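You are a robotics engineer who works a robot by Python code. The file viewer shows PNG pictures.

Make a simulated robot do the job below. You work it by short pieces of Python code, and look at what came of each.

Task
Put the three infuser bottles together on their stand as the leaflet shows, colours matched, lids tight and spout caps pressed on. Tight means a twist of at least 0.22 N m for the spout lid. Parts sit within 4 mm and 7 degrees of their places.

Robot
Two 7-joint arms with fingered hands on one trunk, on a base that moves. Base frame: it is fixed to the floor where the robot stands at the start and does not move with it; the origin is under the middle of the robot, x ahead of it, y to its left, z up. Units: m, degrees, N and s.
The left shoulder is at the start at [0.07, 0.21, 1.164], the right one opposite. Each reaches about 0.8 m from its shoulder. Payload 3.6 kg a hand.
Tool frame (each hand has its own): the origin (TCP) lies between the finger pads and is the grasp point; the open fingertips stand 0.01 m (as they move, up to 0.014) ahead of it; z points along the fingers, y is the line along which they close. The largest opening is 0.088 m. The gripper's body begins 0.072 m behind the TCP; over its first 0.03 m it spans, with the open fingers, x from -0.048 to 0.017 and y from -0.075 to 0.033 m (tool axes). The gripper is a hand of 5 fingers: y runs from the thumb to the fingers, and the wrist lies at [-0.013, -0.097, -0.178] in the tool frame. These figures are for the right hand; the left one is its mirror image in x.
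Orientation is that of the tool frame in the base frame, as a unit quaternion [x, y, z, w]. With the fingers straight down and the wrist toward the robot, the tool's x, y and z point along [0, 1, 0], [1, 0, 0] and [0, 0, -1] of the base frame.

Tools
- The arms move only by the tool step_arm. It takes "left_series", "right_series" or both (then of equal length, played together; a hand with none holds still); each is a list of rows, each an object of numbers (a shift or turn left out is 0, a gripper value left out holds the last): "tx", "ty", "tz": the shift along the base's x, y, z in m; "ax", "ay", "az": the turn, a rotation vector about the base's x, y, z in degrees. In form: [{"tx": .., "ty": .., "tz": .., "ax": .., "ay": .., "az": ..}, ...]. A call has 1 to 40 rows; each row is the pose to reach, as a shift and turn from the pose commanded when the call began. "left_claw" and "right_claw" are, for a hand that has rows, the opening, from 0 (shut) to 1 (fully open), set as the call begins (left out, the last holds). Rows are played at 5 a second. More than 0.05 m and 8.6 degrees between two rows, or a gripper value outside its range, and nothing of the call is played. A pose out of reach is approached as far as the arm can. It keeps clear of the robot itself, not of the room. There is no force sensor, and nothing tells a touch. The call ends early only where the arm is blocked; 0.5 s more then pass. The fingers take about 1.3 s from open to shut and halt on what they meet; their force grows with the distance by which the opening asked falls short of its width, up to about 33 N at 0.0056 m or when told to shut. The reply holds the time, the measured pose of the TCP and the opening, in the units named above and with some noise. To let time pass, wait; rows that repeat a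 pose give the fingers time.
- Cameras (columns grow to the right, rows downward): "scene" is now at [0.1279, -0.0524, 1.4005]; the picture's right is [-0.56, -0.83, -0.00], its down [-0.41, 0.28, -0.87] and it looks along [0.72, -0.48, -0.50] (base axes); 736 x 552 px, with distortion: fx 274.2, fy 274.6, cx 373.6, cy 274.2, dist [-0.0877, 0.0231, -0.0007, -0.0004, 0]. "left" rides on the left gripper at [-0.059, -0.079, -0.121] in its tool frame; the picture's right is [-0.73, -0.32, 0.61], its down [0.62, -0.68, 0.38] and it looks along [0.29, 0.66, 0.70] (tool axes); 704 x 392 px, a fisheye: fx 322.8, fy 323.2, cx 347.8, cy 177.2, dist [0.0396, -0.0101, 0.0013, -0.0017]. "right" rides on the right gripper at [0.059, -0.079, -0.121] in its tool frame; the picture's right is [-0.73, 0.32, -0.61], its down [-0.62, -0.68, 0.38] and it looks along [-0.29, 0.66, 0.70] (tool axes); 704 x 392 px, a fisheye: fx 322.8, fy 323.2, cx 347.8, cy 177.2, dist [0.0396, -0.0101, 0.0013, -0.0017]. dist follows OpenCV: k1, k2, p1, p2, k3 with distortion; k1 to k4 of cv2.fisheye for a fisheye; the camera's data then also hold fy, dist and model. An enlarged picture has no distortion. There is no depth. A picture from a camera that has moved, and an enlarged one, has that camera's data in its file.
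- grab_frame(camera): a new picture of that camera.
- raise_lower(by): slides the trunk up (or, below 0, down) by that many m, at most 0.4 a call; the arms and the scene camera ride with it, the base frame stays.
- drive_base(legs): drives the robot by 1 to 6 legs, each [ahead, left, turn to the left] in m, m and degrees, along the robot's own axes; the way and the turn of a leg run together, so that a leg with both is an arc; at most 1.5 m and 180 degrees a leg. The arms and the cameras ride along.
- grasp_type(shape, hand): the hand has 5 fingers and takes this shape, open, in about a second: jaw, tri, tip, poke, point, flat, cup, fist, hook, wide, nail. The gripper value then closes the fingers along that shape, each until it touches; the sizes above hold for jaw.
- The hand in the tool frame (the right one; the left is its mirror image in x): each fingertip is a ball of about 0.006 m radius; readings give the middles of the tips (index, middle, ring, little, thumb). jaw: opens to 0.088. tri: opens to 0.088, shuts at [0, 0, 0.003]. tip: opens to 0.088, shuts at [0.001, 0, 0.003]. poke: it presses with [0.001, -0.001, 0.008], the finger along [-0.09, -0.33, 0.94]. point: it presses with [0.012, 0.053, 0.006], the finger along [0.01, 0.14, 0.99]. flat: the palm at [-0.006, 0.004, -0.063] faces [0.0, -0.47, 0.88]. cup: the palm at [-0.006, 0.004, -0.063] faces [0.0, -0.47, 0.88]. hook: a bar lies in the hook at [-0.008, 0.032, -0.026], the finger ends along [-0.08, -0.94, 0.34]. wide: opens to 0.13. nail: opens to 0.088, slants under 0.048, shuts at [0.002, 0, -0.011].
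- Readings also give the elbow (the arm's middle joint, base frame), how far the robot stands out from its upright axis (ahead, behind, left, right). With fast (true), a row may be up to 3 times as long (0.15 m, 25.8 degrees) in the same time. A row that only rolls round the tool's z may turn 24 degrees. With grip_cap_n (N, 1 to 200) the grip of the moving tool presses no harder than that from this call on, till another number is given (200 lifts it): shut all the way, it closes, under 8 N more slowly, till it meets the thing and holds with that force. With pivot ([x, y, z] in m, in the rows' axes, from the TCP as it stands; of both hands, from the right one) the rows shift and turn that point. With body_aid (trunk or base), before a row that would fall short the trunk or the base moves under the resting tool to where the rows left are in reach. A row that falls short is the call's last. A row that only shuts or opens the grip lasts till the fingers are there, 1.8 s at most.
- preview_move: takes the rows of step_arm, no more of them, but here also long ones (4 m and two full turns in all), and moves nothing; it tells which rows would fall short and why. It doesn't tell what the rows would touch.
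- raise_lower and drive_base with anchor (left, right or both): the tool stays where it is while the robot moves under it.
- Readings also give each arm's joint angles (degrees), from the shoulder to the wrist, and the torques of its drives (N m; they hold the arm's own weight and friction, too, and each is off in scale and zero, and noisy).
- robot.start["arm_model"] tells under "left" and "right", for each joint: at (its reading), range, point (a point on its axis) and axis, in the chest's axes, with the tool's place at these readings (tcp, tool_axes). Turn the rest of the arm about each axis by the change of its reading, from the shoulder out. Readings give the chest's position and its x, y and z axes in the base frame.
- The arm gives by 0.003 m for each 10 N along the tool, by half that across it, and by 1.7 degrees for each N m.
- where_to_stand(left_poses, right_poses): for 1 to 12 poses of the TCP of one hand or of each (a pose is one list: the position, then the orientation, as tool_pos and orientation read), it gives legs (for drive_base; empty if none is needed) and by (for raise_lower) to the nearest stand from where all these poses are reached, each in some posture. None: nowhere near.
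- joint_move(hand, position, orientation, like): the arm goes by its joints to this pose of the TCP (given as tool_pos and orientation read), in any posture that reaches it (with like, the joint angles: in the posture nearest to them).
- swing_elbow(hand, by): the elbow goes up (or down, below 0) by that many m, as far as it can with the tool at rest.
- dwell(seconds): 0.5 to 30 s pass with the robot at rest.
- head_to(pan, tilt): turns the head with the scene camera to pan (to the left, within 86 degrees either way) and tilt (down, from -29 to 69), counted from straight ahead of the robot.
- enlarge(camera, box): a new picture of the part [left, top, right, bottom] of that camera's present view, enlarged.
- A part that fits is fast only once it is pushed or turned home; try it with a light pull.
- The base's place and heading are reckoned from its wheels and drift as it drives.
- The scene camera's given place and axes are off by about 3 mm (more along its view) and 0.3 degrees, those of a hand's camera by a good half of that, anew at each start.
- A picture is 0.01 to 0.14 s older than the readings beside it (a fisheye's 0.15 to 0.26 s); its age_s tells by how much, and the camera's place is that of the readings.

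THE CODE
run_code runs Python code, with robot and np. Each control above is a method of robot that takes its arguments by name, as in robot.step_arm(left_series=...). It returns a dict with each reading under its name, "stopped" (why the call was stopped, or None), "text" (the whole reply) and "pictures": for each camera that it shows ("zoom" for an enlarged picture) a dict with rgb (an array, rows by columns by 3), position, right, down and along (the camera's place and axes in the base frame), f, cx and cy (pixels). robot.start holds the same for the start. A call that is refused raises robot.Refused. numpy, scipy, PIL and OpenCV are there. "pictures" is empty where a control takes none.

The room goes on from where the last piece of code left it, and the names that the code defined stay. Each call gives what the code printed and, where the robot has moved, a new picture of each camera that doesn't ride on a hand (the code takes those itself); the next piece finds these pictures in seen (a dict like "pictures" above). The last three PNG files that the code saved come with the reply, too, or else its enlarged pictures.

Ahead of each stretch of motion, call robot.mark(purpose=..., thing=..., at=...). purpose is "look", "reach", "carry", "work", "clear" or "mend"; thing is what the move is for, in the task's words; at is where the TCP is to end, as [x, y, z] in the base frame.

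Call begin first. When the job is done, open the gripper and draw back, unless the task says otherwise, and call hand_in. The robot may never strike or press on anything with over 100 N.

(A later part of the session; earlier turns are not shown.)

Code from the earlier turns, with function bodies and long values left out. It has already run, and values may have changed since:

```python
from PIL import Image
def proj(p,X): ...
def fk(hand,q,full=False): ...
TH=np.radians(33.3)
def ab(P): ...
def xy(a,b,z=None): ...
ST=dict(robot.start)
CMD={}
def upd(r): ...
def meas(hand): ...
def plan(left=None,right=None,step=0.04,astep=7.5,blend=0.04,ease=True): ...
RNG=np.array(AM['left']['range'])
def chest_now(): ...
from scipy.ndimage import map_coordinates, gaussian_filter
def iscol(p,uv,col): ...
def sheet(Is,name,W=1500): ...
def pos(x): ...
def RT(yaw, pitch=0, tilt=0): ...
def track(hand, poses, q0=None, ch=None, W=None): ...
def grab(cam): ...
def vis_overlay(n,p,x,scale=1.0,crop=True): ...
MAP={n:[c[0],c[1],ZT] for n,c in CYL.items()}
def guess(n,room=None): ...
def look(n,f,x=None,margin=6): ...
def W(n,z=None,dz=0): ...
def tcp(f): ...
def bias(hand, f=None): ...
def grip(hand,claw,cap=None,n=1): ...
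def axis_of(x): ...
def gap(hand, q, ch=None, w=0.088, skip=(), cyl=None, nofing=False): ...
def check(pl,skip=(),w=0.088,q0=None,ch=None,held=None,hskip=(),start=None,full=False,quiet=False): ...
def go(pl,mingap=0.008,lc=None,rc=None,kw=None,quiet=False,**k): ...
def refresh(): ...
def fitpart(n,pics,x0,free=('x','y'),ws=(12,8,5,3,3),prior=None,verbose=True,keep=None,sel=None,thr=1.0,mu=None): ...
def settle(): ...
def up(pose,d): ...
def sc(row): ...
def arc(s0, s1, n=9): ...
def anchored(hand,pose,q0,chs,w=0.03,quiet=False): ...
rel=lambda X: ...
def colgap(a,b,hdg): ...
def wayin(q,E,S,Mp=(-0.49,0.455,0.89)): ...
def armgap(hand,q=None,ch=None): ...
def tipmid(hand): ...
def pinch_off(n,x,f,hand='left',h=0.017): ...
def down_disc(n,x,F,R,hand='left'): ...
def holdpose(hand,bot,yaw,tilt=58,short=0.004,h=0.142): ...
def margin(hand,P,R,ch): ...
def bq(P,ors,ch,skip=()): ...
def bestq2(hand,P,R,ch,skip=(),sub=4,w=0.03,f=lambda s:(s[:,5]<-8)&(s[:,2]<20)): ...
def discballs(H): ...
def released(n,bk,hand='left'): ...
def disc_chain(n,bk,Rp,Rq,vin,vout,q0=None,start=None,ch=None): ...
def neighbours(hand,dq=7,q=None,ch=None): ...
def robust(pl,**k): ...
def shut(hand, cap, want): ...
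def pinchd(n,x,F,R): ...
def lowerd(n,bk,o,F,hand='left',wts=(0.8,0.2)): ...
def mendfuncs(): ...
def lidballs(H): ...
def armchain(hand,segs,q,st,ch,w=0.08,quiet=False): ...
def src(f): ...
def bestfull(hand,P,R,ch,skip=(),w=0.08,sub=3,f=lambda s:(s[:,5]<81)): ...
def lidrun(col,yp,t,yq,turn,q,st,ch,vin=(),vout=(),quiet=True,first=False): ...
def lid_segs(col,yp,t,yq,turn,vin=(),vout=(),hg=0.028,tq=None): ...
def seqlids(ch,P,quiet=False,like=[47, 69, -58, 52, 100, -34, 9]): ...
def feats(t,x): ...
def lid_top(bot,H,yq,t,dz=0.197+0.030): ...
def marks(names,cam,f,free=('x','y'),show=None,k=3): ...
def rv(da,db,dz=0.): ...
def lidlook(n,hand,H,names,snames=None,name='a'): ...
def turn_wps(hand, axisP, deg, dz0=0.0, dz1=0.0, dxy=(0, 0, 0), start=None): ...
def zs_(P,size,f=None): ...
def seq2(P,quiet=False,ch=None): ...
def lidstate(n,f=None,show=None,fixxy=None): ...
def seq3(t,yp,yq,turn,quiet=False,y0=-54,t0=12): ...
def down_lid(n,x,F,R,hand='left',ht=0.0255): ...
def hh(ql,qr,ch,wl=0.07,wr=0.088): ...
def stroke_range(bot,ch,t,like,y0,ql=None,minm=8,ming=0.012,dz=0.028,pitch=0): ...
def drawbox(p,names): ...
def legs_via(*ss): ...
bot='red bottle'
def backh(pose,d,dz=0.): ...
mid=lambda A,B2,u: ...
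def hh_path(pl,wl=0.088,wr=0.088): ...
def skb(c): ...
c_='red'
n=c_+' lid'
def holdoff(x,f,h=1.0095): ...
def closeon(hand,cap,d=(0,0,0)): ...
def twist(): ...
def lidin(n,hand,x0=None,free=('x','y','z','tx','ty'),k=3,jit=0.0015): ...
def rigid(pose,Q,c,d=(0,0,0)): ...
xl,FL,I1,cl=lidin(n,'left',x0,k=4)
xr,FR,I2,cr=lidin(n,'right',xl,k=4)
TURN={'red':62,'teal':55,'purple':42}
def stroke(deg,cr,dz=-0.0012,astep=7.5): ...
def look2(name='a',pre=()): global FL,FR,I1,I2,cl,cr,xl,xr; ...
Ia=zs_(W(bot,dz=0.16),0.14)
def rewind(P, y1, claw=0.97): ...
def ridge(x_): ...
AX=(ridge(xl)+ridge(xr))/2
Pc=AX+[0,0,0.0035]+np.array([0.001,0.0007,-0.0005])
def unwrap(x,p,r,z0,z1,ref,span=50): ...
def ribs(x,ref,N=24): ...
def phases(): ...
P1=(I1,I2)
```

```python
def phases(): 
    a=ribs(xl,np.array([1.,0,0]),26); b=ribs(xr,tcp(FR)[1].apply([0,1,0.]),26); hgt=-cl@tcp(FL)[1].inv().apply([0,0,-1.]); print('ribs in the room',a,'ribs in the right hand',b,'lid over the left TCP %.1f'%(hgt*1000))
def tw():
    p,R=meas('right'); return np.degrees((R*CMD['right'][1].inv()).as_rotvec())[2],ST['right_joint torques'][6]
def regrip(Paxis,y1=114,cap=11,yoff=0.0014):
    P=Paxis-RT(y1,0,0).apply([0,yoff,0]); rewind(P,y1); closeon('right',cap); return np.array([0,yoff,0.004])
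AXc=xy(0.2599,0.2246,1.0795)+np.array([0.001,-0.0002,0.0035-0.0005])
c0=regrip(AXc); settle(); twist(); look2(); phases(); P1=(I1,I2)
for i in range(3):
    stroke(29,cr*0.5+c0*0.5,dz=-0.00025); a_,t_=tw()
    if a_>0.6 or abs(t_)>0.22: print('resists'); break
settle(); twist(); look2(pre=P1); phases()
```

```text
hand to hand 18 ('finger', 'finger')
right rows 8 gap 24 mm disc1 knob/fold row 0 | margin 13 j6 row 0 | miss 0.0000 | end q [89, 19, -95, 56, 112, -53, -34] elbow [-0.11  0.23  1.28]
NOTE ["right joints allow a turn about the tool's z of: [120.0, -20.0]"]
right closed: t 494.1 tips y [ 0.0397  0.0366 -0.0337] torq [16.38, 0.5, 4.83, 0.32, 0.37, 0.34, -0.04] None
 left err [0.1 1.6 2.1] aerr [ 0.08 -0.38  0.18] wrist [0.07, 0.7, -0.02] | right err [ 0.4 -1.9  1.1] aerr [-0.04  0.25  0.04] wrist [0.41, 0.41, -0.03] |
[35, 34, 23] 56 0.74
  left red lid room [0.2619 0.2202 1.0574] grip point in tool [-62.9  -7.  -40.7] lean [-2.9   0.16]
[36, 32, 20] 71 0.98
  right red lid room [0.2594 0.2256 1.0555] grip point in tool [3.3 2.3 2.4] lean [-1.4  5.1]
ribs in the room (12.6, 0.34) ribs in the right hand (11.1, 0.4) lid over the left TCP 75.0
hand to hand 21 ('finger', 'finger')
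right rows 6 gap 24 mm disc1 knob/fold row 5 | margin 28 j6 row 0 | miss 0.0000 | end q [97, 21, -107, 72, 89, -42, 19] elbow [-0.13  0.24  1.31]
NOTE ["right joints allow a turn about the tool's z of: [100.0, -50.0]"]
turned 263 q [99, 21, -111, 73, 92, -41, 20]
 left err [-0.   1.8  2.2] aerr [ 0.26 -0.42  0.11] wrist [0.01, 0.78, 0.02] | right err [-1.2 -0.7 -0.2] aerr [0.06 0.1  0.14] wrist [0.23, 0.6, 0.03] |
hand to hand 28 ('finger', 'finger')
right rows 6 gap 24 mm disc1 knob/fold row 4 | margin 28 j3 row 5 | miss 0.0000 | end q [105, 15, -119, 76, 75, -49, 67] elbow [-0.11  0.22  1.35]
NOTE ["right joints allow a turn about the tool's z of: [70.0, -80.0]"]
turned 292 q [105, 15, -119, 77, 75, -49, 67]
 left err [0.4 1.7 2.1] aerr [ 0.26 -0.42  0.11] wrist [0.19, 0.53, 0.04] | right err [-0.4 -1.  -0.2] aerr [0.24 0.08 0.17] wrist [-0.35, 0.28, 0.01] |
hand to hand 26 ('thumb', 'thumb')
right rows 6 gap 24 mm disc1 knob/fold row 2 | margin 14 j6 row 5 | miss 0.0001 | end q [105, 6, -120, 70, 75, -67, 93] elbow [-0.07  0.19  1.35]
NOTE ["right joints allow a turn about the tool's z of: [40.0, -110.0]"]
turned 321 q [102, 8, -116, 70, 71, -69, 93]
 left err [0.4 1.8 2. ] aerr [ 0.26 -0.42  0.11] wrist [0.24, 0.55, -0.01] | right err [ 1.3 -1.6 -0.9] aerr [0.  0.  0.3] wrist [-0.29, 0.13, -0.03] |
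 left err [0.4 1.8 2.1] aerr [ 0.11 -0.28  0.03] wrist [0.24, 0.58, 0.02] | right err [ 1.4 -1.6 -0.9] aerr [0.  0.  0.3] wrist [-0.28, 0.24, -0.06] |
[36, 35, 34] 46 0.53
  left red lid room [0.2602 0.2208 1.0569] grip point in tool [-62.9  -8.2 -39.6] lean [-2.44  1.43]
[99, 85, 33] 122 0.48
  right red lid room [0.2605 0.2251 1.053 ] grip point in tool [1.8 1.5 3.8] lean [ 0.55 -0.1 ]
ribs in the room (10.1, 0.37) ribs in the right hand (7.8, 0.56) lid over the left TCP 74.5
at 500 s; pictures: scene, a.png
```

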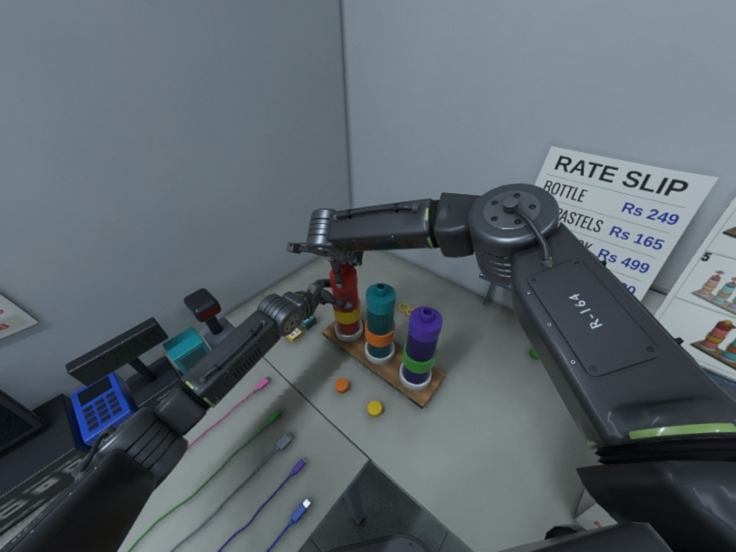

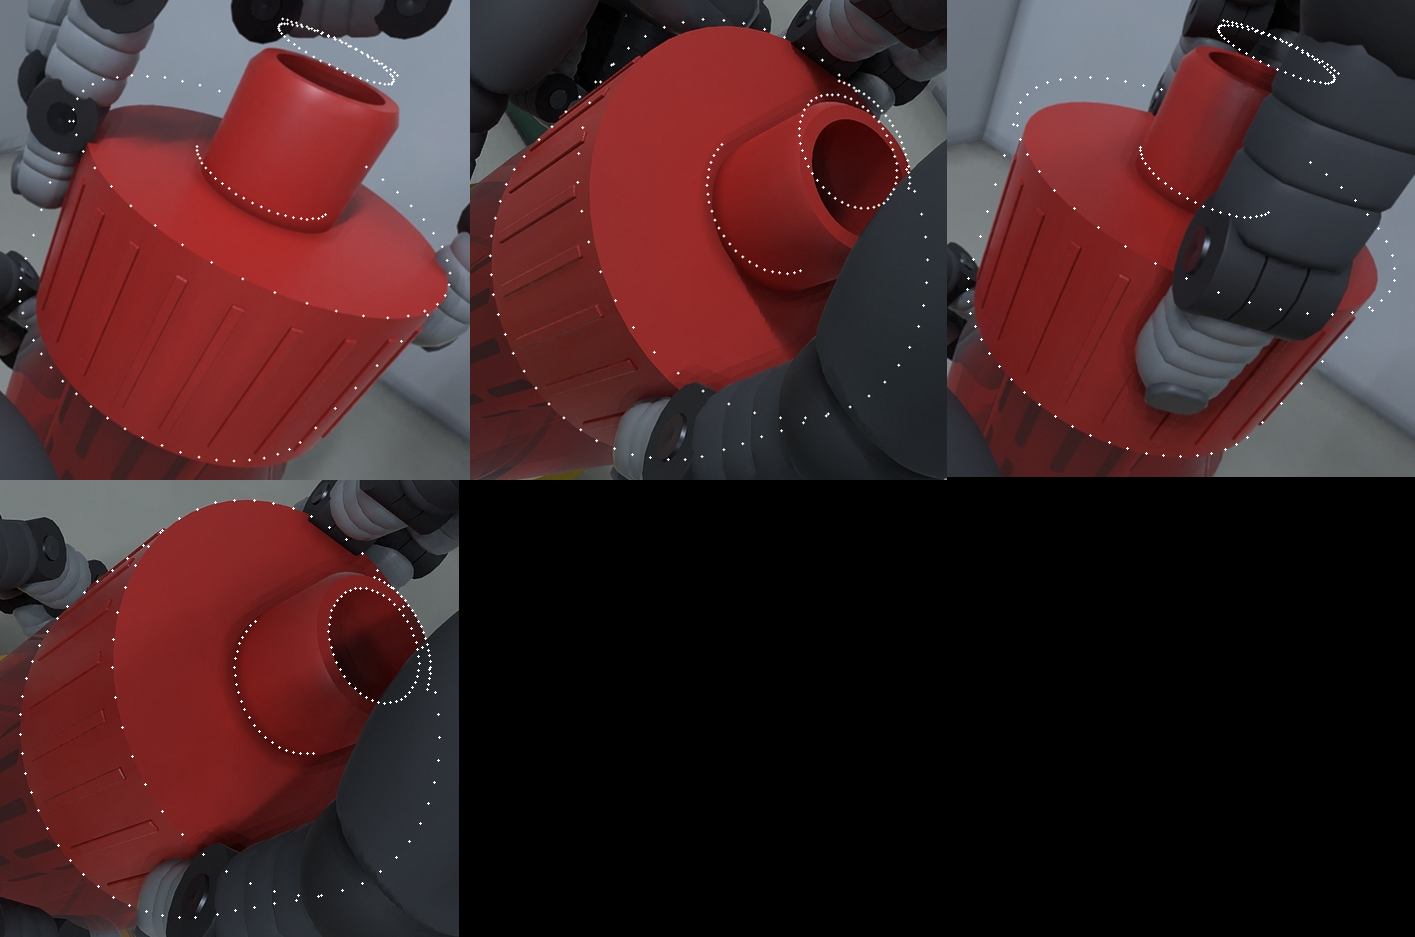

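```python
def lidin(n,hand,x0=None,k=3,free=('x','y','z','tx','ty')):
    f=grab(hand); g={'tx':0,'ty':0,**guess(n)}; p_=look(n,f,g,margin=22); rng=np.random.default_rng(1); best=None
    S_=[g]+([{k_:x0[k_] for k_ in('x','y','z','tx','ty')}] if x0 else [])+[{**g,'x':g['x']+rng.normal()*0.0015,'y':g['y']+rng.normal()*0.0015,'z':g['z']+rng.normal()*0.001} for i in range(10)]
    for i,s_ in enumerate(S_):
        x_=fitpart(n,[p_],s_,('x','y','z'),ws=(16,10,6),prior={'z':0.005},verbose=False); x_=fitpart(n,[p_],{k_:x_[k_] for k_ in('x','y','z','tx','ty')},free,ws=(6,4,3),prior={'z':0.005,'tx':0.03,'ty':0.03},verbose=False)
        if best is None or x_['_in']>best['_in']: best=x_
        if i>=1 and best['_in']>=65 and best['_in']>0.65*best['_n']: break
    xs=best; p,R=tcp(f); c=R.inv().apply(pos(xs)+0.025*axis_of(xs)-p)
    print(' ',hand,n,'room',ab(pos(xs)),'grip point in tool',np.round(c*1000,1),'lean',np.round(np.degrees([xs['tx'],xs['ty']]),2),'in %d/%d'%(xs['_in'],xs['_n'])); I=vis_overlay(n,p_,xs); I.thumbnail((480,480)); xs['_p']=p_; return xs,f,I,c
MAP[n][2]=1.054; refresh()
look2(); phases(); marks(['yellow sleeve','ringR','ringP'],'scene',grab('scene'))
```

```text
left red lid room [0.2601 0.2238 1.0527] grip point in tool [-61.   -5.6 -34.8] lean [0.31 0.71] in 74/109
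  right red lid room [0.2605 0.2252 1.053 ] grip point in tool [1.8 1.5 3.8] lean [ 0.56 -0.14] in 98/120
ribs in the room (8.5, 0.64) ribs in the right hand (7.9, 0.57) lid over the left TCP 70.3
[45, 45, 45] 55 0.44
   scene yellow sleeve off map a,b,z [ 0.6 -0.4  0. ] in 45/55 {'x': 0.08, 'y': 0.05}
[53, 53, 53] 64 0.16
   scene ringR off map a,b,z [0.2 0.1 0. ] in 53/64 {'x': 0.06, 'y': 0.05}
[59, 59, 59] 71 0.27
   scene ringP off map a,b,z [0.  0.2 0. ] in 59/71 {'x': 0.04, 'y': 0.04}
at 500 s; pictures: a.png
```

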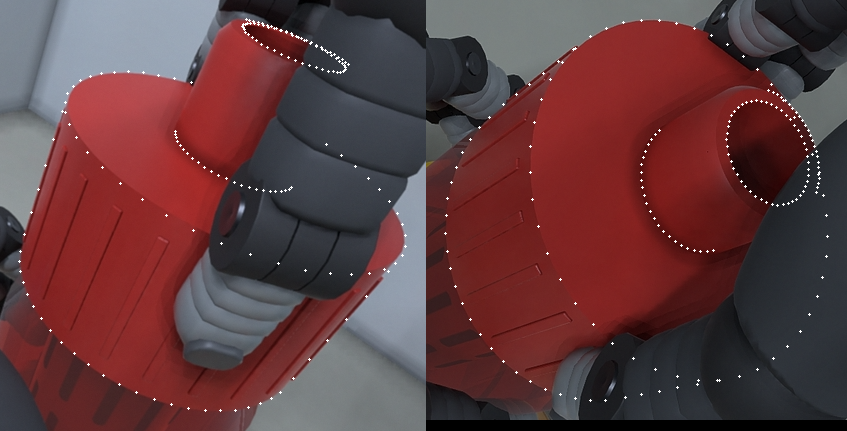

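```python
def pieces(c,k=3,deg=29):
    for i in range(k):
        stroke(deg,c,dz=-0.003*deg/360); a_,t_=tw()
        if a_>0.65 or abs(t_)>0.2: print('resists'); return True
    return False
AXc=xy(0.2599,0.2248,1.078)+np.array([0.0005,0.0,0.0035])
c0=regrip(AXc); twist()
t_=pieces(c0+[0.0008,0,0]); settle(); twist(); look2(); phases()
```

```text
hand to hand 14 ('finger', 'finger')
right rows 8 gap 23 mm disc1 knob/fold row 7 | margin 12 j6 row 0 | miss 0.0000 | end q [89, 18, -94, 56, 111, -53, -34] elbow [-0.11  0.23  1.28]
NOTE ["right joints allow a turn about the tool's z of: [120.0, -20.0]"]
right closed: t 505.6 tips y [ 0.0409  0.0371 -0.0344] torq [16.22, 0.34, 5.09, 0.42, 0.42, 0.56, -0.07] None
 left err [0.2 1.8 2.2] aerr [ 0.07 -0.24  0.1 ] wrist [0.11, 0.64, 0.0] | right err [ 0.6 -1.4  0.8] aerr [-0.15  0.29  0.01] wrist [0.42, 0.56, -0.07] |
hand to hand 19 ('finger', 'finger')
right rows 6 gap 23 mm disc1 knob/fold row 5 | margin 28 j6 row 0 | miss 0.0000 | end q [96, 21, -106, 72, 88, -43, 20] elbow [-0.13  0.24  1.31]
NOTE ["right joints allow a turn about the tool's z of: [100.0, -50.0]"]
turned 350 q [97, 21, -108, 72, 89, -42, 20]
 left err [0.1 1.9 2.4] aerr [ 0.07 -0.24  0.1 ] wrist [0.09, 0.71, -0.01] | right err [-0.4  0.1 -0.9] aerr [ 0.04 -0.16  0.14] wrist [0.16, 0.6, -0.02] |
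hand to hand 28 ('finger', 'finger')
right rows 6 gap 23 mm disc1 knob/fold row 4 | margin 30 j6 row 5 | miss 0.0001 | end q [102, 16, -115, 76, 72, -51, 66] elbow [-0.11  0.22  1.34]
NOTE ["right joints allow a turn about the tool's z of: [70.0, -80.0]"]
turned 379 q [102, 16, -115, 77, 71, -52, 66]
 left err [0.1 1.8 2.4] aerr [ 0.08 -0.46  0.04] wrist [0.25, 0.49, 0.0] | right err [ 0.1 -1.7 -1. ] aerr [0.24 0.08 0.17] wrist [-0.18, 0.36, 0.0] |
hand to hand 27 ('thumb', 'thumb')
right rows 6 gap 23 mm disc1 knob/fold row 3 | margin 12 j6 row 5 | miss 0.0001 | end q [102, 7, -116, 69, 71, -69, 92] elbow [-0.07  0.19  1.34]
NOTE ["right joints allow a turn about the tool's z of: [40.0, -110.0]"]
turned 408 q [101, 8, -116, 70, 70, -69, 93]
 left err [0.5 1.8 2.2] aerr [ 0.14 -0.17  0.06] wrist [0.04, 0.36, 0.06] | right err [-0.4  0.4 -0.9] aerr [0.04 0.16 0.15] wrist [-0.42, 0.1, 0.0] |
 left err [0.4 1.9 2. ] aerr [ 0.14 -0.17  0.06] wrist [0.1, 0.41, -0.02] | right err [-0.7  0.3 -0.9] aerr [ 0.    0.   -0.01] wrist [-0.48, 0.17, -0.02] |
  left red lid room [0.2605 0.2238 1.0517] grip point in tool [-60.2  -5.3 -34.4] lean [0.26 0.67] in 76/110
  right red lid room [0.2599 0.2245 1.0523] grip point in tool [1.9 2.8 3.4] lean [ 0.8  -0.15] in 105/128
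ribs in the room (10.6, 0.63) ribs in the right hand (10.5, 0.59) lid over the left TCP 69.3
at 511 s; pictures: scene, a.png
```

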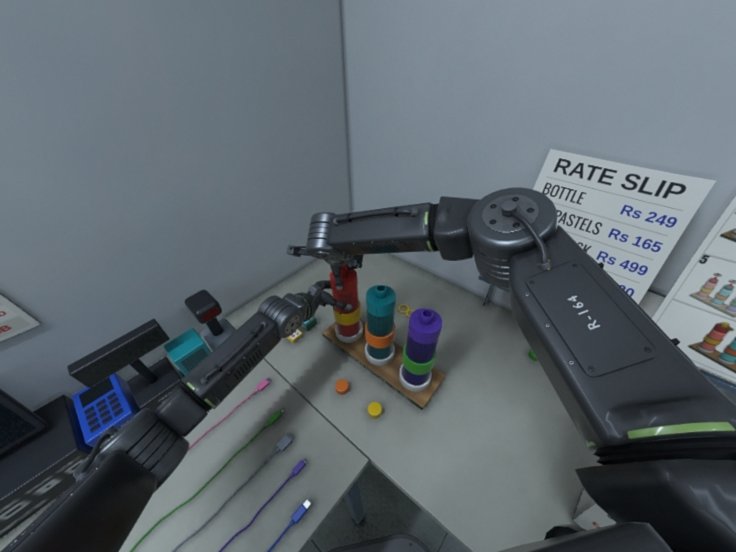

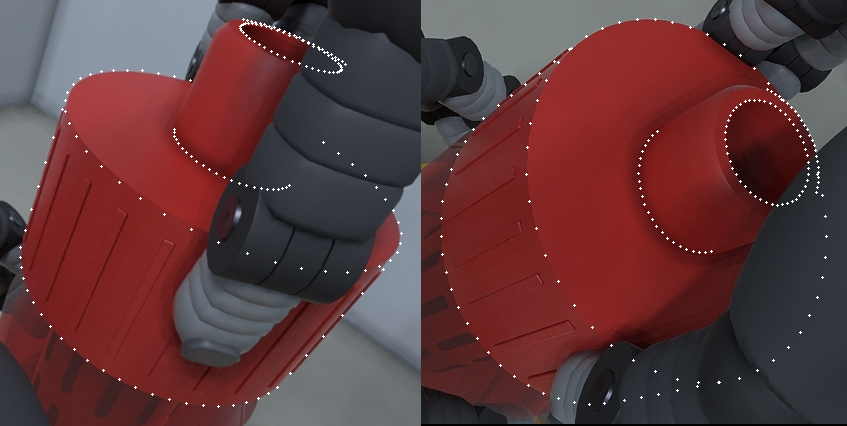

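```python
def cycle(axab,k=2,deg=43.5,y1=114,cap=11):
    zl=(xl['z']+xr['z'])/2; MAP[n][2]=zl-0.0005; refresh()
    c0=regrip(xy(*axab,zl+0.025)+np.array([0.0005,0.0,0.0035]),y1,cap)
    t_=pieces(c0+[0.001,0.0005,0],k,deg); settle(); twist(); look2(); phases(); return t_
t_=cycle((0.2599,0.2248))
if not t_: t_=cycle((0.2599,0.2248))
```

```text
hand to hand 15 ('finger', 'finger')
right rows 8 gap 22 mm disc1 knob/fold row 7 | margin 12 j6 row 0 | miss 0.0000 | end q [88, 18, -94, 56, 111, -53, -34] elbow [-0.11  0.23  1.28]
NOTE ["right joints allow a turn about the tool's z of: [120.0, -20.0]"]
right closed: t 516.9 tips y [ 0.0415  0.0371 -0.0339] torq [16.24, 0.48, 4.92, 0.3, 0.28, 0.56, -0.13] None
hand to hand 21 ('finger', 'finger')
right rows 8 gap 22 mm disc1 knob/fold row 6 | margin 28 j6 row 0 | miss 0.0001 | end q [99, 20, -111, 76, 76, -46, 46] elbow [-0.12  0.24  1.33]
NOTE ["right joints allow a turn about the tool's z of: [80.0, -70.0]"]
turned 451.5 q [101, 19, -115, 76, 79, -43, 46]
 left err [1.4 0.7 1.8] aerr [ 0.18 -0.35  0.07] wrist [-0.22, 0.56, -0.03] | right err [-1.  -2.2  1.2] aerr [0.3  0.2  0.29] wrist [-0.2, 0.24, -0.09] |
hand to hand 24 ('thumb', 'thumb')
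right rows 8 gap 22 mm disc1 knob/fold row 5 | margin 13 j6 row 7 | miss 0.0000 | end q [103, 7, -118, 70, 73, -68, 93] elbow [-0.07  0.19  1.35]
NOTE ["right joints allow a turn about the tool's z of: [40.0, -110.0]"]
turned 495.0 q [103, 7, -118, 70, 72, -68, 94]
 left err [0.4 1.6 2. ] aerr [ 0.18 -0.35  0.07] wrist [-0.04, 0.68, 0.02] | right err [-1.1 -0.8  0.2] aerr [0.04 0.16 0.15] wrist [-0.16, -0.11, -0.11] |
 left err [0.4 1.6 2. ] aerr [ 0.18 -0.35  0.07] wrist [-0.05, 0.78, 0.05] | right err [-1.1 -0.7  0.2] aerr [0.04 0.16 0.15] wrist [-0.12, -0.13, -0.12] |
  left red lid room [0.2587 0.2239 1.0507] grip point in tool [-59.8  -6.3 -33.4] lean [0.52 0.55] in 71/104
  right red lid room [0.2584 0.224  1.0497] grip point in tool [0.1 2.1 3.5] lean [ 0.25 -0.56] in 93/115
ribs in the room (13.8, 0.63) ribs in the right hand (13.6, 0.61) lid over the left TCP 68.6
hand to hand 13 ('finger', 'finger')
right rows 8 gap 21 mm disc1 knob/fold row 7 | margin 14 j6 row 0 | miss 0.0000 | end q [89, 18, -95, 56, 112, -52, -35] elbow [-0.11  0.23  1.28]
NOTE ["right joints allow a turn about the tool's z of: [130.0, -20.0]"]
right closed: t 527.7 tips y [ 0.0417  0.0365 -0.0339] torq [16.91, 0.04, 4.9, 0.11, 0.28, 0.56, -0.07] None
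hand to hand 19 ('finger', 'finger')
right rows 8 gap 20 mm disc1 knob/fold row 6 | margin 29 j6 row 0 | miss 0.0001 | end q [100, 19, -113, 75, 78, -44, 46] elbow [-0.12  0.23  1.33]
NOTE ["right joints allow a turn about the tool's z of: [80.0, -70.0]"]
turned 538.5 q [102, 18, -117, 76, 80, -42, 47]
 left err [0.8 1.7 2.1] aerr [ 0.18 -0.35  0.07] wrist [0.13, 0.69, 0.01] | right err [ 0.7  0.6 -1.1] aerr [ 0.09 -0.07 -0.03] wrist [-0.21, 0.48, -0.07] |
hand to hand 23 ('thumb', 'thumb')
right rows 8 gap 20 mm disc1 knob/fold row 4 | margin 15 j6 row 7 | miss 0.0001 | end q [104, 6, -121, 69, 75, -66, 94] elbow [-0.07  0.19  1.35]
NOTE ["right joints allow a turn about the tool's z of: [40.0, -110.0]"]
turned 582.0 q [102, 7, -117, 70, 72, -68, 93]
 left err [0.4 1.9 2. ] aerr [ 0.18 -0.35  0.07] wrist [-0.06, 0.88, 0.02] | right err [ 0.9 -0.1 -0.6] aerr [ 0.04  0.16 -0.01] wrist [-0.09, -0.04, -0.1] |
 left err [0.6 1.7 2. ] aerr [ 0.18 -0.35  0.07] wrist [-0.05, 0.73, 0.01] | right err [ 1.3 -0.6 -0.5] aerr [ 0.04  0.16 -0.01] wrist [-0.25, -0.07, -0.06] |
  left red lid room [0.2591 0.2239 1.0497] grip point in tool [-58.9  -6.1 -32.9] lean [0.55 0.3 ] in 73/108
  right red lid room [0.2594 0.2238 1.0502] grip point in tool [0.1 0.9 3. ] lean [ 0.42 -0.65] in 93/115
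ribs in the room (3.5, 0.61) ribs in the right hand (2.9, 0.62) lid over the left TCP 67.5
at 533 s; pictures: scene, a.png
```

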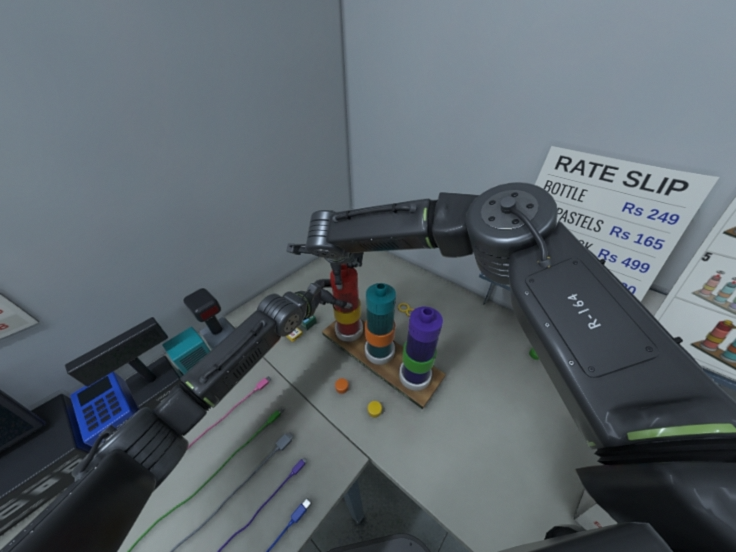

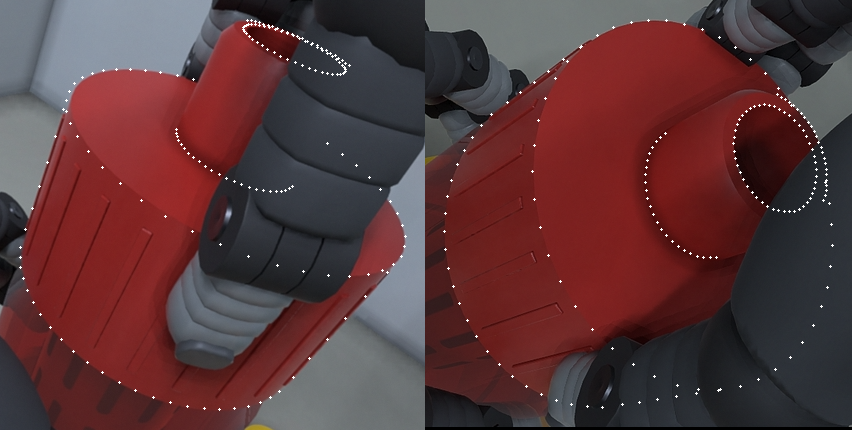

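```python
def rewind(P,y1,claw=0.95):
    p0,R0=CMD['right']; e=R0.apply([0,1,0.]); y0=(np.degrees(np.arctan2(e[1],e[0])-TH)+90+180)%360-180
    r=upd(robot.step_arm(right_series=[dict(tx=0.,ty=0.,tz=0.)],right_claw=claw)); T=np.array(ST['right_fingertips']); assert T[0,1]-T[4,1]>0.088
    k=int(np.ceil(abs(y1-y0-7)/18)); ys=[y0+7]+list(np.linspace(y0+7,y1-4,k+1)[1:])+[y1]
    pl={'right':[(P,RT(y,0,0)) for y in ys]}; assert hh_path(pl,0.07,0.084)>0.006
    go(pl,mingap=0.005,skip=skb(c_),quiet=True)
zl=(xl['z']+xr['z'])/2; MAP[n][2]=zl-0.0005; refresh(); y1=114
P=xy(0.2599,0.2248,zl+0.026)+np.array([0.0005,0.0,0.0035])-RT(y1,0,0).apply([0,0.0014,0])
rewind(P,y1); look2(); phases(); closeon('right',11); look2(); phases()
t_=pieces(np.array([0.0005,0.0017,0.004]),2,43.5); settle(); twist(); look2(); phases()
```

```text
hand to hand 17 ('finger', 'finger')
right rows 7 gap 21 mm disc1 knob/fold row 0 | margin 15 j6 row 0 | miss 0.0000 | end q [89, 19, -94, 56, 112, -53, -34] elbow [-0.11  0.23  1.28]
NOTE ["right joints allow a turn about the tool's z of: [120.0, -20.0]"]
  left red lid room [0.2594 0.2237 1.0496] grip point in tool [-58.5  -6.1 -33.1] lean [0.14 0.04] in 111/158
  right red lid room [0.2589 0.2249 1.0495] grip point in tool [1.  0.8 5.1] lean [ 0.6  -0.04] in 102/122
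ribs in the room (3.8, 0.58) ribs in the right hand (6.5, 0.53) lid over the left TCP 67.3
right closed: t 538.3 tips y [ 0.0361  0.0364 -0.0345] torq [17.14, 0.38, 4.93, -0.11, 0.3, 0.39, -0.07] None
  left red lid room [0.2592 0.224  1.0496] grip point in tool [-58.7  -6.2 -32.9] lean [ 0.11 -0.1 ] in 108/160
  right red lid room [0.2594 0.2252 1.0498] grip point in tool [1.2 0.6 4.6] lean [ 0.5  -0.18] in 106/124
ribs in the room (3.7, 0.58) ribs in the right hand (5.9, 0.53) lid over the left TCP 67.3
hand to hand 20 ('finger', 'finger')
right rows 8 gap 21 mm disc1 knob/fold row 6 | margin 30 j6 row 0 | miss 0.0001 | end q [103, 18, -117, 75, 81, -42, 47] elbow [-0.12  0.23  1.34]
NOTE ["right joints allow a turn about the tool's z of: [80.0, -70.0]"]
turned 625.5 q [102, 18, -115, 75, 80, -43, 46]
 left err [0.5 1.9 2.1] aerr [ 0.25 -0.28  0.03] wrist [0.16, 0.81, 0.03] | right err [ 0.8 -0.3 -1.2] aerr [0.23 0.11 0.29] wrist [-0.13, 0.37, -0.01] |
hand to hand 25 ('thumb', 'thumb')
right rows 8 gap 21 mm disc1 knob/fold row 6 | margin 14 j6 row 7 | miss 0.0000 | end q [103, 6, -119, 69, 74, -67, 93] elbow [-0.07  0.19  1.35]
NOTE ["right joints allow a turn about the tool's z of: [40.0, -110.0]"]
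turned 669.0 q [102, 7, -116, 70, 71, -69, 93]
 left err [1.  1.6 2.3] aerr [ 0.25 -0.28  0.03] wrist [0.14, 0.91, 0.02] | right err [-0.8  0.4 -0.9] aerr [-0.1  -0.06  0.15] wrist [-0.2, 0.17, 0.01] |
 left err [1.  1.7 2.3] aerr [ 0.25 -0.28  0.03] wrist [0.03, 0.85, 0.03] | right err [-0.8  0.6 -0.9] aerr [-0.1  -0.06  0.15] wrist [-0.21, 0.24, -0.03] |
  left red lid room [0.2602 0.2237 1.0498] grip point in tool [-57.5  -6.2 -33. ] lean [0.04 0.64] in 76/114
  right red lid room [0.2599 0.2222 1.0486] grip point in tool [1.3 0.2 4.6] lean [0.28 0.25] in 99/123
ribs in the room (6.6, 0.64) ribs in the right hand (6.1, 0.57) lid over the left TCP 66.3
at 543 s; pictures: scene, a.png
```

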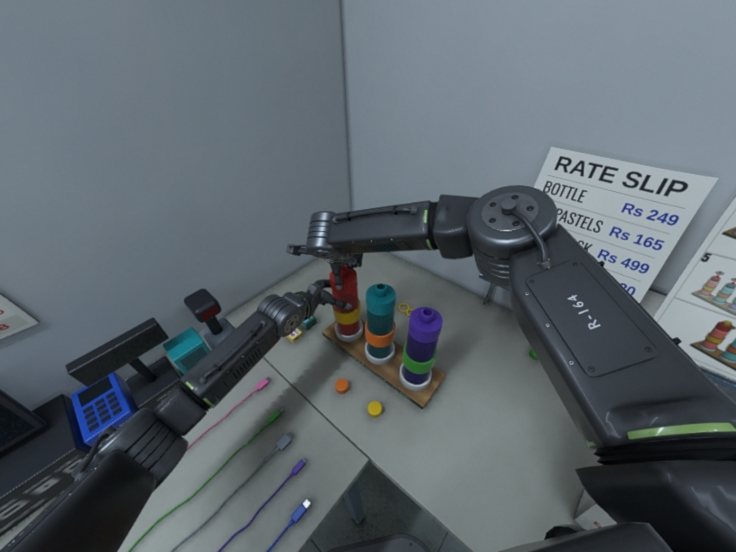

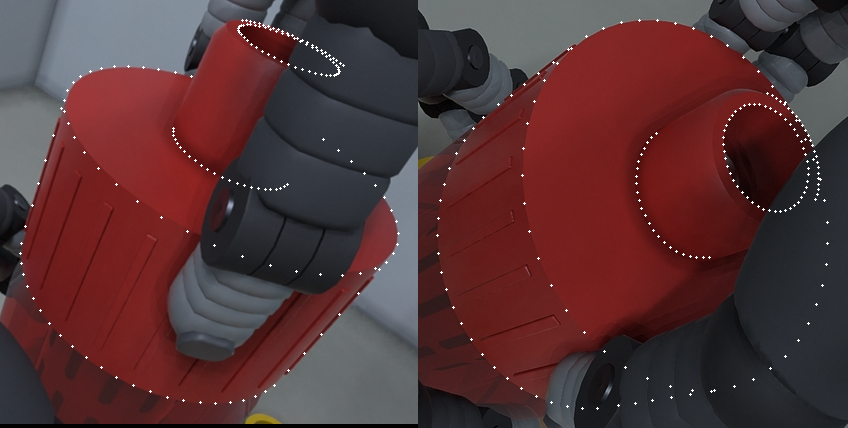

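```python
def cycle(axab,k=2,deg=43.5,y1=114,cap=11):
    zl=(xl['z']+xr['z'])/2; MAP[n][2]=zl-0.0005; refresh()
    P=xy(*axab,zl+0.026)+np.array([0.0005,0.0,0.0035])-RT(y1,0,0).apply([0,0.001,0]); rewind(P,y1); closeon('right',cap)
    t_=pieces(np.array([0.0008,0.001,0.004]),k,deg); settle(); twist(); look2(); phases(); return t_
t_=cycle((0.2599,0.2248),3,29)
```

```text
hand to hand 14 ('finger', 'finger')
right rows 7 gap 21 mm disc1 knob/fold row 0 | margin 14 j6 row 0 | miss 0.0000 | end q [88, 19, -94, 56, 111, -53, -34] elbow [-0.11  0.23  1.28]
NOTE ["right joints allow a turn about the tool's z of: [120.0, -20.0]"]
right closed: t 548.5 tips y [ 0.0406  0.0379 -0.034 ] torq [16.74, -0.24, 5.08, 0.12, 0.34, 0.53, -0.1] None
hand to hand 19 ('finger', 'finger')
right rows 6 gap 20 mm disc1 knob/fold row 5 | margin 28 j6 row 0 | miss 0.0001 | end q [95, 21, -106, 72, 88, -42, 20] elbow [-0.13  0.24  1.31]
NOTE ["right joints allow a turn about the tool's z of: [100.0, -50.0]"]
turned 698.0 q [97, 21, -108, 72, 89, -41, 20]
 left err [1.1 0.3 1.7] aerr [ 0.18 -0.35  0.07] wrist [0.15, 0.45, -0.02] | right err [-0.2 -0.5 -1. ] aerr [0.37 0.18 0.14] wrist [-0.18, 0.53, -0.03] |
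hand to hand 26 ('finger', 'finger')
right rows 6 gap 20 mm disc1 knob/fold row 4 | margin 30 j6 row 5 | miss 0.0000 | end q [101, 16, -115, 76, 71, -51, 66] elbow [-0.11  0.22  1.34]
NOTE ["right joints allow a turn about the tool's z of: [70.0, -80.0]"]
turned 727.0 q [103, 16, -117, 77, 73, -50, 66]
 left err [0.1 1.9 2.6] aerr [ 0.06 -0.11 -0.34] wrist [0.14, 0.52, -0.04] | right err [-0.7 -0.3 -0. ] aerr [-0.16 -0.16  0.42] wrist [-0.11, 0.2, 0.26] |
resists
 left err [-0.   1.9  2.7] aerr [ 0.06 -0.19 -0.48] wrist [0.17, 0.51, 0.0] | right err [-0.7 -0.4 -0.1] aerr [-0.16 -0.16  0.5 ] wrist [0.03, 0.35, 0.22] |
  left red lid room [0.2591 0.2231 1.0487] grip point in tool [-56.6  -5.8 -32.1] lean [0.05 0.26] in 107/150
  right red lid room [0.2587 0.2234 1.0475] grip point in tool [1.9 0.8 5.4] lean [ 0.56 -0.08] in 94/124
ribs in the room (3.0, 0.62) ribs in the right hand (3.8, 0.61) lid over the left TCP 65.1
at 553 s; pictures: scene, a.png
```

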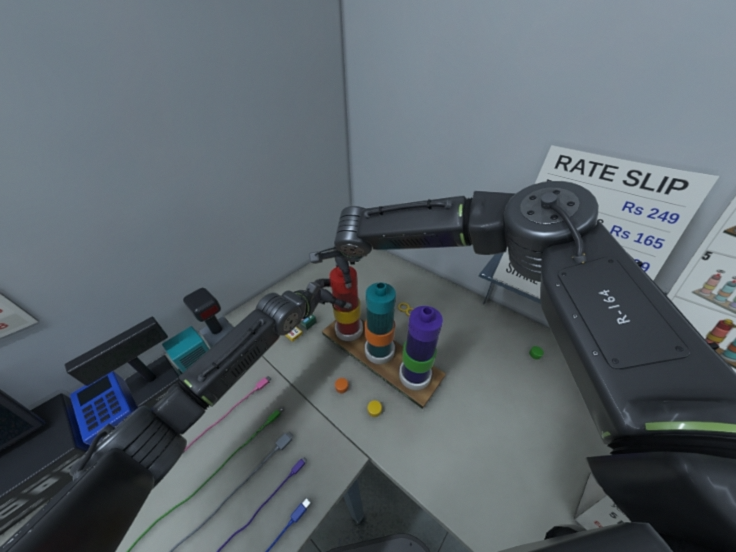

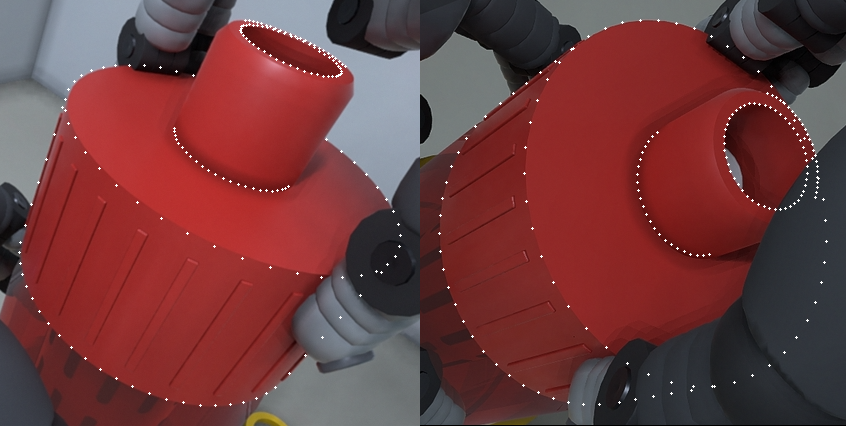

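```python
def nudge(deg,c=np.array([0.0015,0.001,0.004])):
    axP=CMD['right'][0]+CMD['right'][1].apply(c); wps=turn_wps('right',axP,-deg)
    go({'right':wps},mingap=0.005,skip=skb(c_),w=0.07,quiet=True); TURN[c_]+=deg; print('turned',TURN[c_]); twist()
def axes7(hand):
    ch=chest_now(); p,R,P,A=fk(hand,np.array(ST[hand+'_joint angles']),True); return np.round((A[4:]@ch[1].T)[:,2],2)
print('upright share of the wrist axes',axes7('right'),axes7('left'))
Ia=zs_(W(bot,dz=0.16),0.14); P1=(I1,I2)
nudge(8); settle(); twist(); look2(pre=P1); phases(); sheet([Ia,zs_(W(bot,dz=0.16),0.14)],'b')
```

```text
upright share of the wrist axes [-0.33  0.56 -0.8 ] [-0.07 -0.1   0.44]
right rows 2 gap 20 mm disc1 knob/fold row 0 | margin 26 j6 row 1 | miss 0.0000 | end q [103, 13, -117, 75, 72, -55, 75] elbow [-0.1   0.21  1.34]
NOTE ["right joints allow a turn about the tool's z of: [60.0, -90.0]"]
turned 735.0
 left err [-0.   2.3  2.6] aerr [ 0.24 -0.23 -0.55] wrist [0.17, 0.65, 0.05] | right err [-0.8 -0.1 -0.1] aerr [-0.03 -0.32  0.96] wrist [0.09, 0.31, 0.32] |
 left err [0.1 2.3 2.6] aerr [ 0.24 -0.23 -0.55] wrist [0.26, 0.68, 0.06] | right err [-0.8 -0.2 -0.1] aerr [-0.25 -0.06  0.96] wrist [0.11, 0.35, 0.27] |
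  left red lid room [0.2594 0.2228 1.0486] grip point in tool [-56.6  -5.7 -32.3] lean [0.1  0.53] in 105/142
  right red lid room [0.26   0.2237 1.0484] grip point in tool [2.3 0.9 5.3] lean [0.4  0.06] in 96/126
ribs in the room (9.5, 0.64) ribs in the right hand (3.9, 0.6) lid over the left TCP 65.2
at 554 s; pictures: scene, a.png, b.png
```

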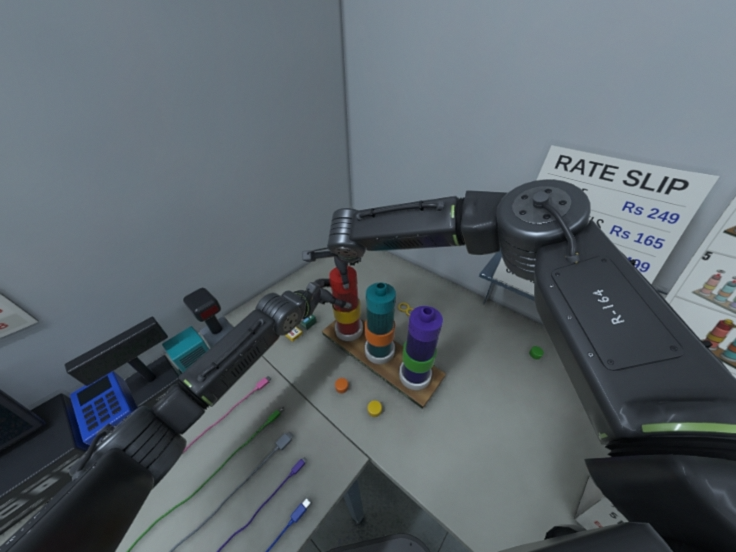

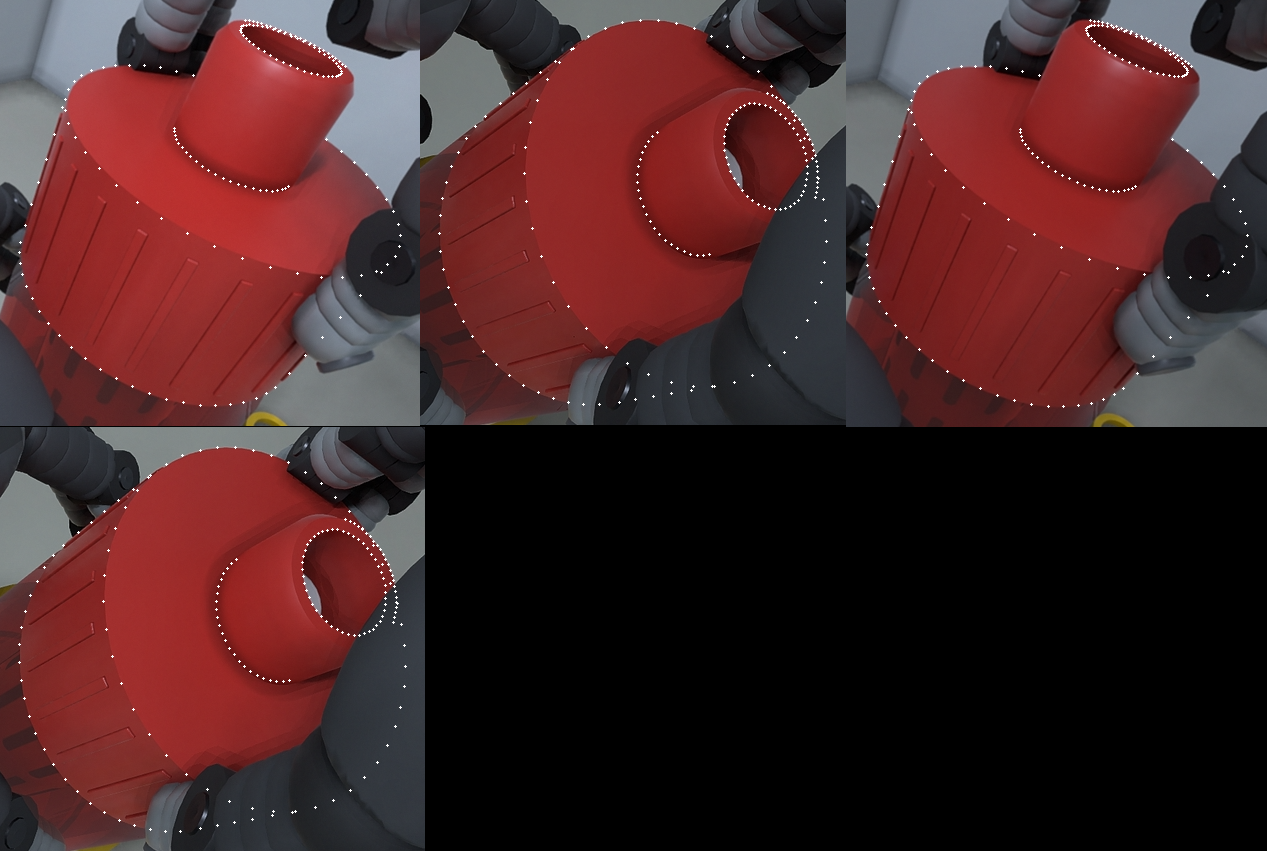

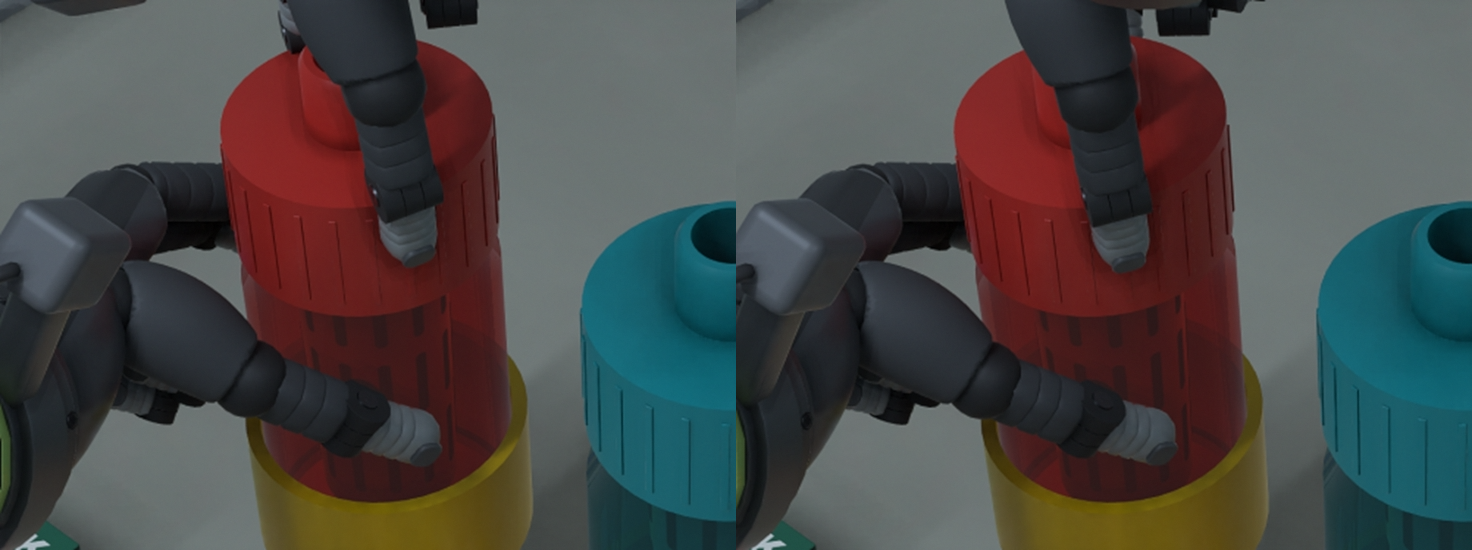

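```python
robot.mark(purpose='clear',thing='red spout lid',at=[float(v) for v in up(CMD['right'],0.055)[0]])
grip('right',1.0); twist(); look2(); phases()
MAP[n][2]=1.0485; refresh()
def simbot(bot,yl,y1,y2,quiet=False,t=0):
    c=bot.split()[0]; ch=chest_now(); HP=holdpose('left',bot,yl,short=0.005); RP=(W(bot,z=1.056+0.029),RT(y1,0,t))
    L=[backh(CMD['left'],0.075,0.012),backh(HP,0.075,0.012),backh(HP,0.035,0.003),HP]; Rr=[up(CMD['right'],0.062),(RP[0]+[0,0,0.055],RP[1]),RP]
    pl=plan(left=L,right=Rr,blend=0.02); cc=check(pl,skip=skb(c)+skb(c_),quiet=quiet); ql,q=cc['left'],cc['right']; out=[]
    for rep in range(2):
        P=W(bot,z=1.049+0.029) if rep else RP[0]
        tr=track('right',[(P,RT(y,0,t)) for y in np.linspace(y1,y2,20)],q); m=min(np.minimum(q_-RNG[:,0],RNG[:,1]-q_).min() for q_,e in tr); g=min(hh(ql,q_,ch,0.07,0.084)[0] for q_,e in tr); g2=min(gap('right',q_,ch,0.088,skb(c))[0] for q_,e in tr)
        out.append('m%.0f hh%.0f g%.0f miss%.3f %s'%(m,g*1000,g2*1000,max(e for q_,e in tr),np.round(tr[-1][0]).astype(int).tolist())); q=track('right',[(P,RT(y,0,t)) for y in np.linspace(y2,y1,20)],tr[-1][0])[-1][0]
    print(bot,yl,y1,y2,out)
for a_ in ((55,112,25),(68,120,25),(75,125,27)): simbot('teal bottle',*a_)
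```

```text
t 555.7 width 0.0872 tips [[0.0078, 0.0496, 0.0025], [-0.0072, 0.0489, 0.0037], [-0.0216, -0.0058, -0.0481], [-0.0293, -0.0077, -0.0521], [0.0001, -0.0512, 0.0005]] torq [15.75, 1.15, 4.75, -1.87, -0.27, 0.18, -0.1] None
 left err [ 1.2 -0.   1.5] aerr [ 0.15 -0.53  0.08] wrist [0.24, 0.41, 0.01] | right err [-0.2  0.1  0.8] aerr [-0.01 -0.16 -0.1 ] wrist [-0.27, 0.18, -0.1] |
  left red lid room [0.2589 0.2242 1.0492] grip point in tool [-57.4  -5.4 -32.1] lean [0.23 0.46] in 107/143
  right red lid room [0.2594 0.2235 1.0484] grip point in tool [0.3 1.4 5. ] lean [ 0.61 -0.04] in 92/121
ribs in the room (12.6, 0.6) ribs in the right hand (7.5, 0.58) lid over the left TCP 65.8
left rows 13 gap 5 mm teal bottle/fold row 12 | margin 38 j2 row 12 | miss 0.0001 | end q [37, 15, -54, 92, 23, -39, 86] elbow [ 0.16 -0.25  1.05]
right rows 13 gap 26 mm disc2 knob/fold row 12 | margin 22 j6 row 1 | miss 0.0001 | end q [96, 42, -103, 92, 106, -45, -19] elbow [-0.23  0.29  1.31]
teal bottle 55 112 25 ['m2 hh18 g24 miss0.000 [104, 28, -112, 102, 61, -79, 105]', 'm4 hh13 g20 miss0.000 [105, 27, -115, 102, 62, -77, 106]']
left rows 14 gap 5 mm teal bottle/fold row 13 | margin 31 j6 row 9 | miss 0.0001 | end q [29, 9, -49, 96, 0, -48, 99] elbow [ 0.12 -0.25  1.03]
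right rows 14 gap 27 mm disc2 knob/fold row 13 | margin 22 j6 row 1 | miss 0.0000 | end q [93, 41, -99, 88, 112, -50, -32] elbow [-0.22  0.28  1.3 ]
teal bottle 68 120 25 ['m1 hh19 g24 miss0.000 [103, 28, -111, 102, 61, -80, 104]', 'm3 hh13 g20 miss0.000 [105, 28, -114, 102, 62, -78, 106]']
left rows 15 gap 5 mm teal bottle/fold row 14 | margin 25 j6 row 10 | miss 0.0001 | end q [26, 5, -48, 97, -10, -53, 105] elbow [ 0.1  -0.24  1.02]
right rows 15 gap 27 mm disc2 knob/fold row 14 | margin 22 j6 row 1 | miss 0.0000 | end q [92, 40, -97, 85, 114, -53, -39] elbow [-0.22  0.28  1.29]
teal bottle 75 125 27 ['m2 hh19 g24 miss0.000 [103, 29, -111, 103, 60, -79, 103]', 'm4 hh13 g20 miss0.000 [104, 28, -114, 103, 61, -77, 104]']
at 556 s; pictures: scene, a.png
```

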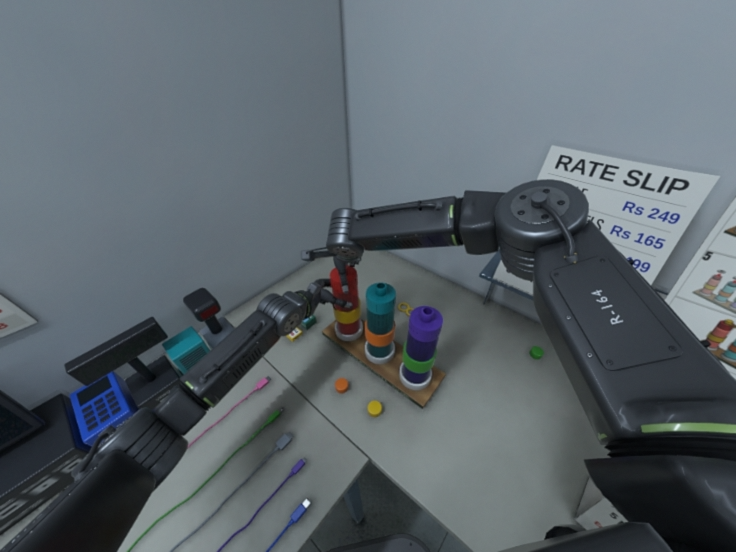

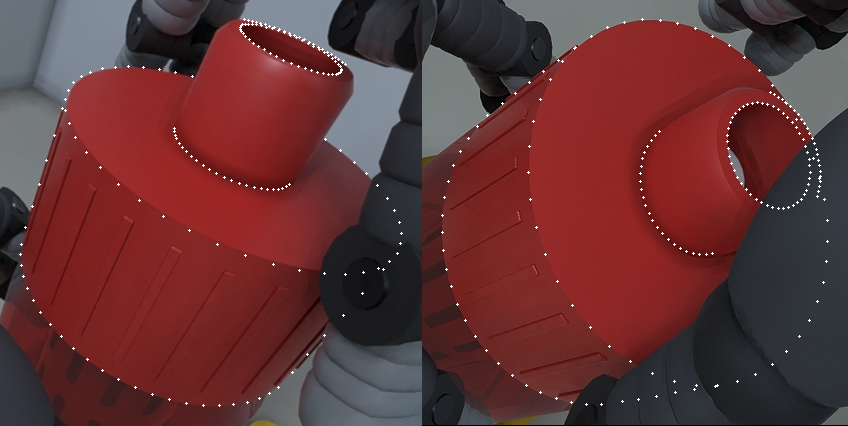

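```python
Ib=zs_(W(bot,dz=0.16),0.14)
A_=np.array(Ia).astype(float); B2=np.array(Ib).astype(float)
C=Image.new('RGB',(1400,900)); C.paste(Ia.crop((200,180,550,400)).resize((700,440)),(0,0)); C.paste(Ib.crop((200,180,550,400)).resize((700,440)),(0,450))
from PIL import ImageEnhance
C=ImageEnhance.Brightness(C).enhance(2.0); C.crop((0,0,700,900)).save('a.png')
for nm,X in(('at 727',A_),('released',B2)):
    g=X[352:366,300:470,0].mean(0); from scipy.signal import find_peaks; print(nm,find_peaks(-g,prominence=5)[0]+300)
```

```text
at 727 [315 423 446]
released [320 390 427 450]
at 556 s; pictures: a.png
```

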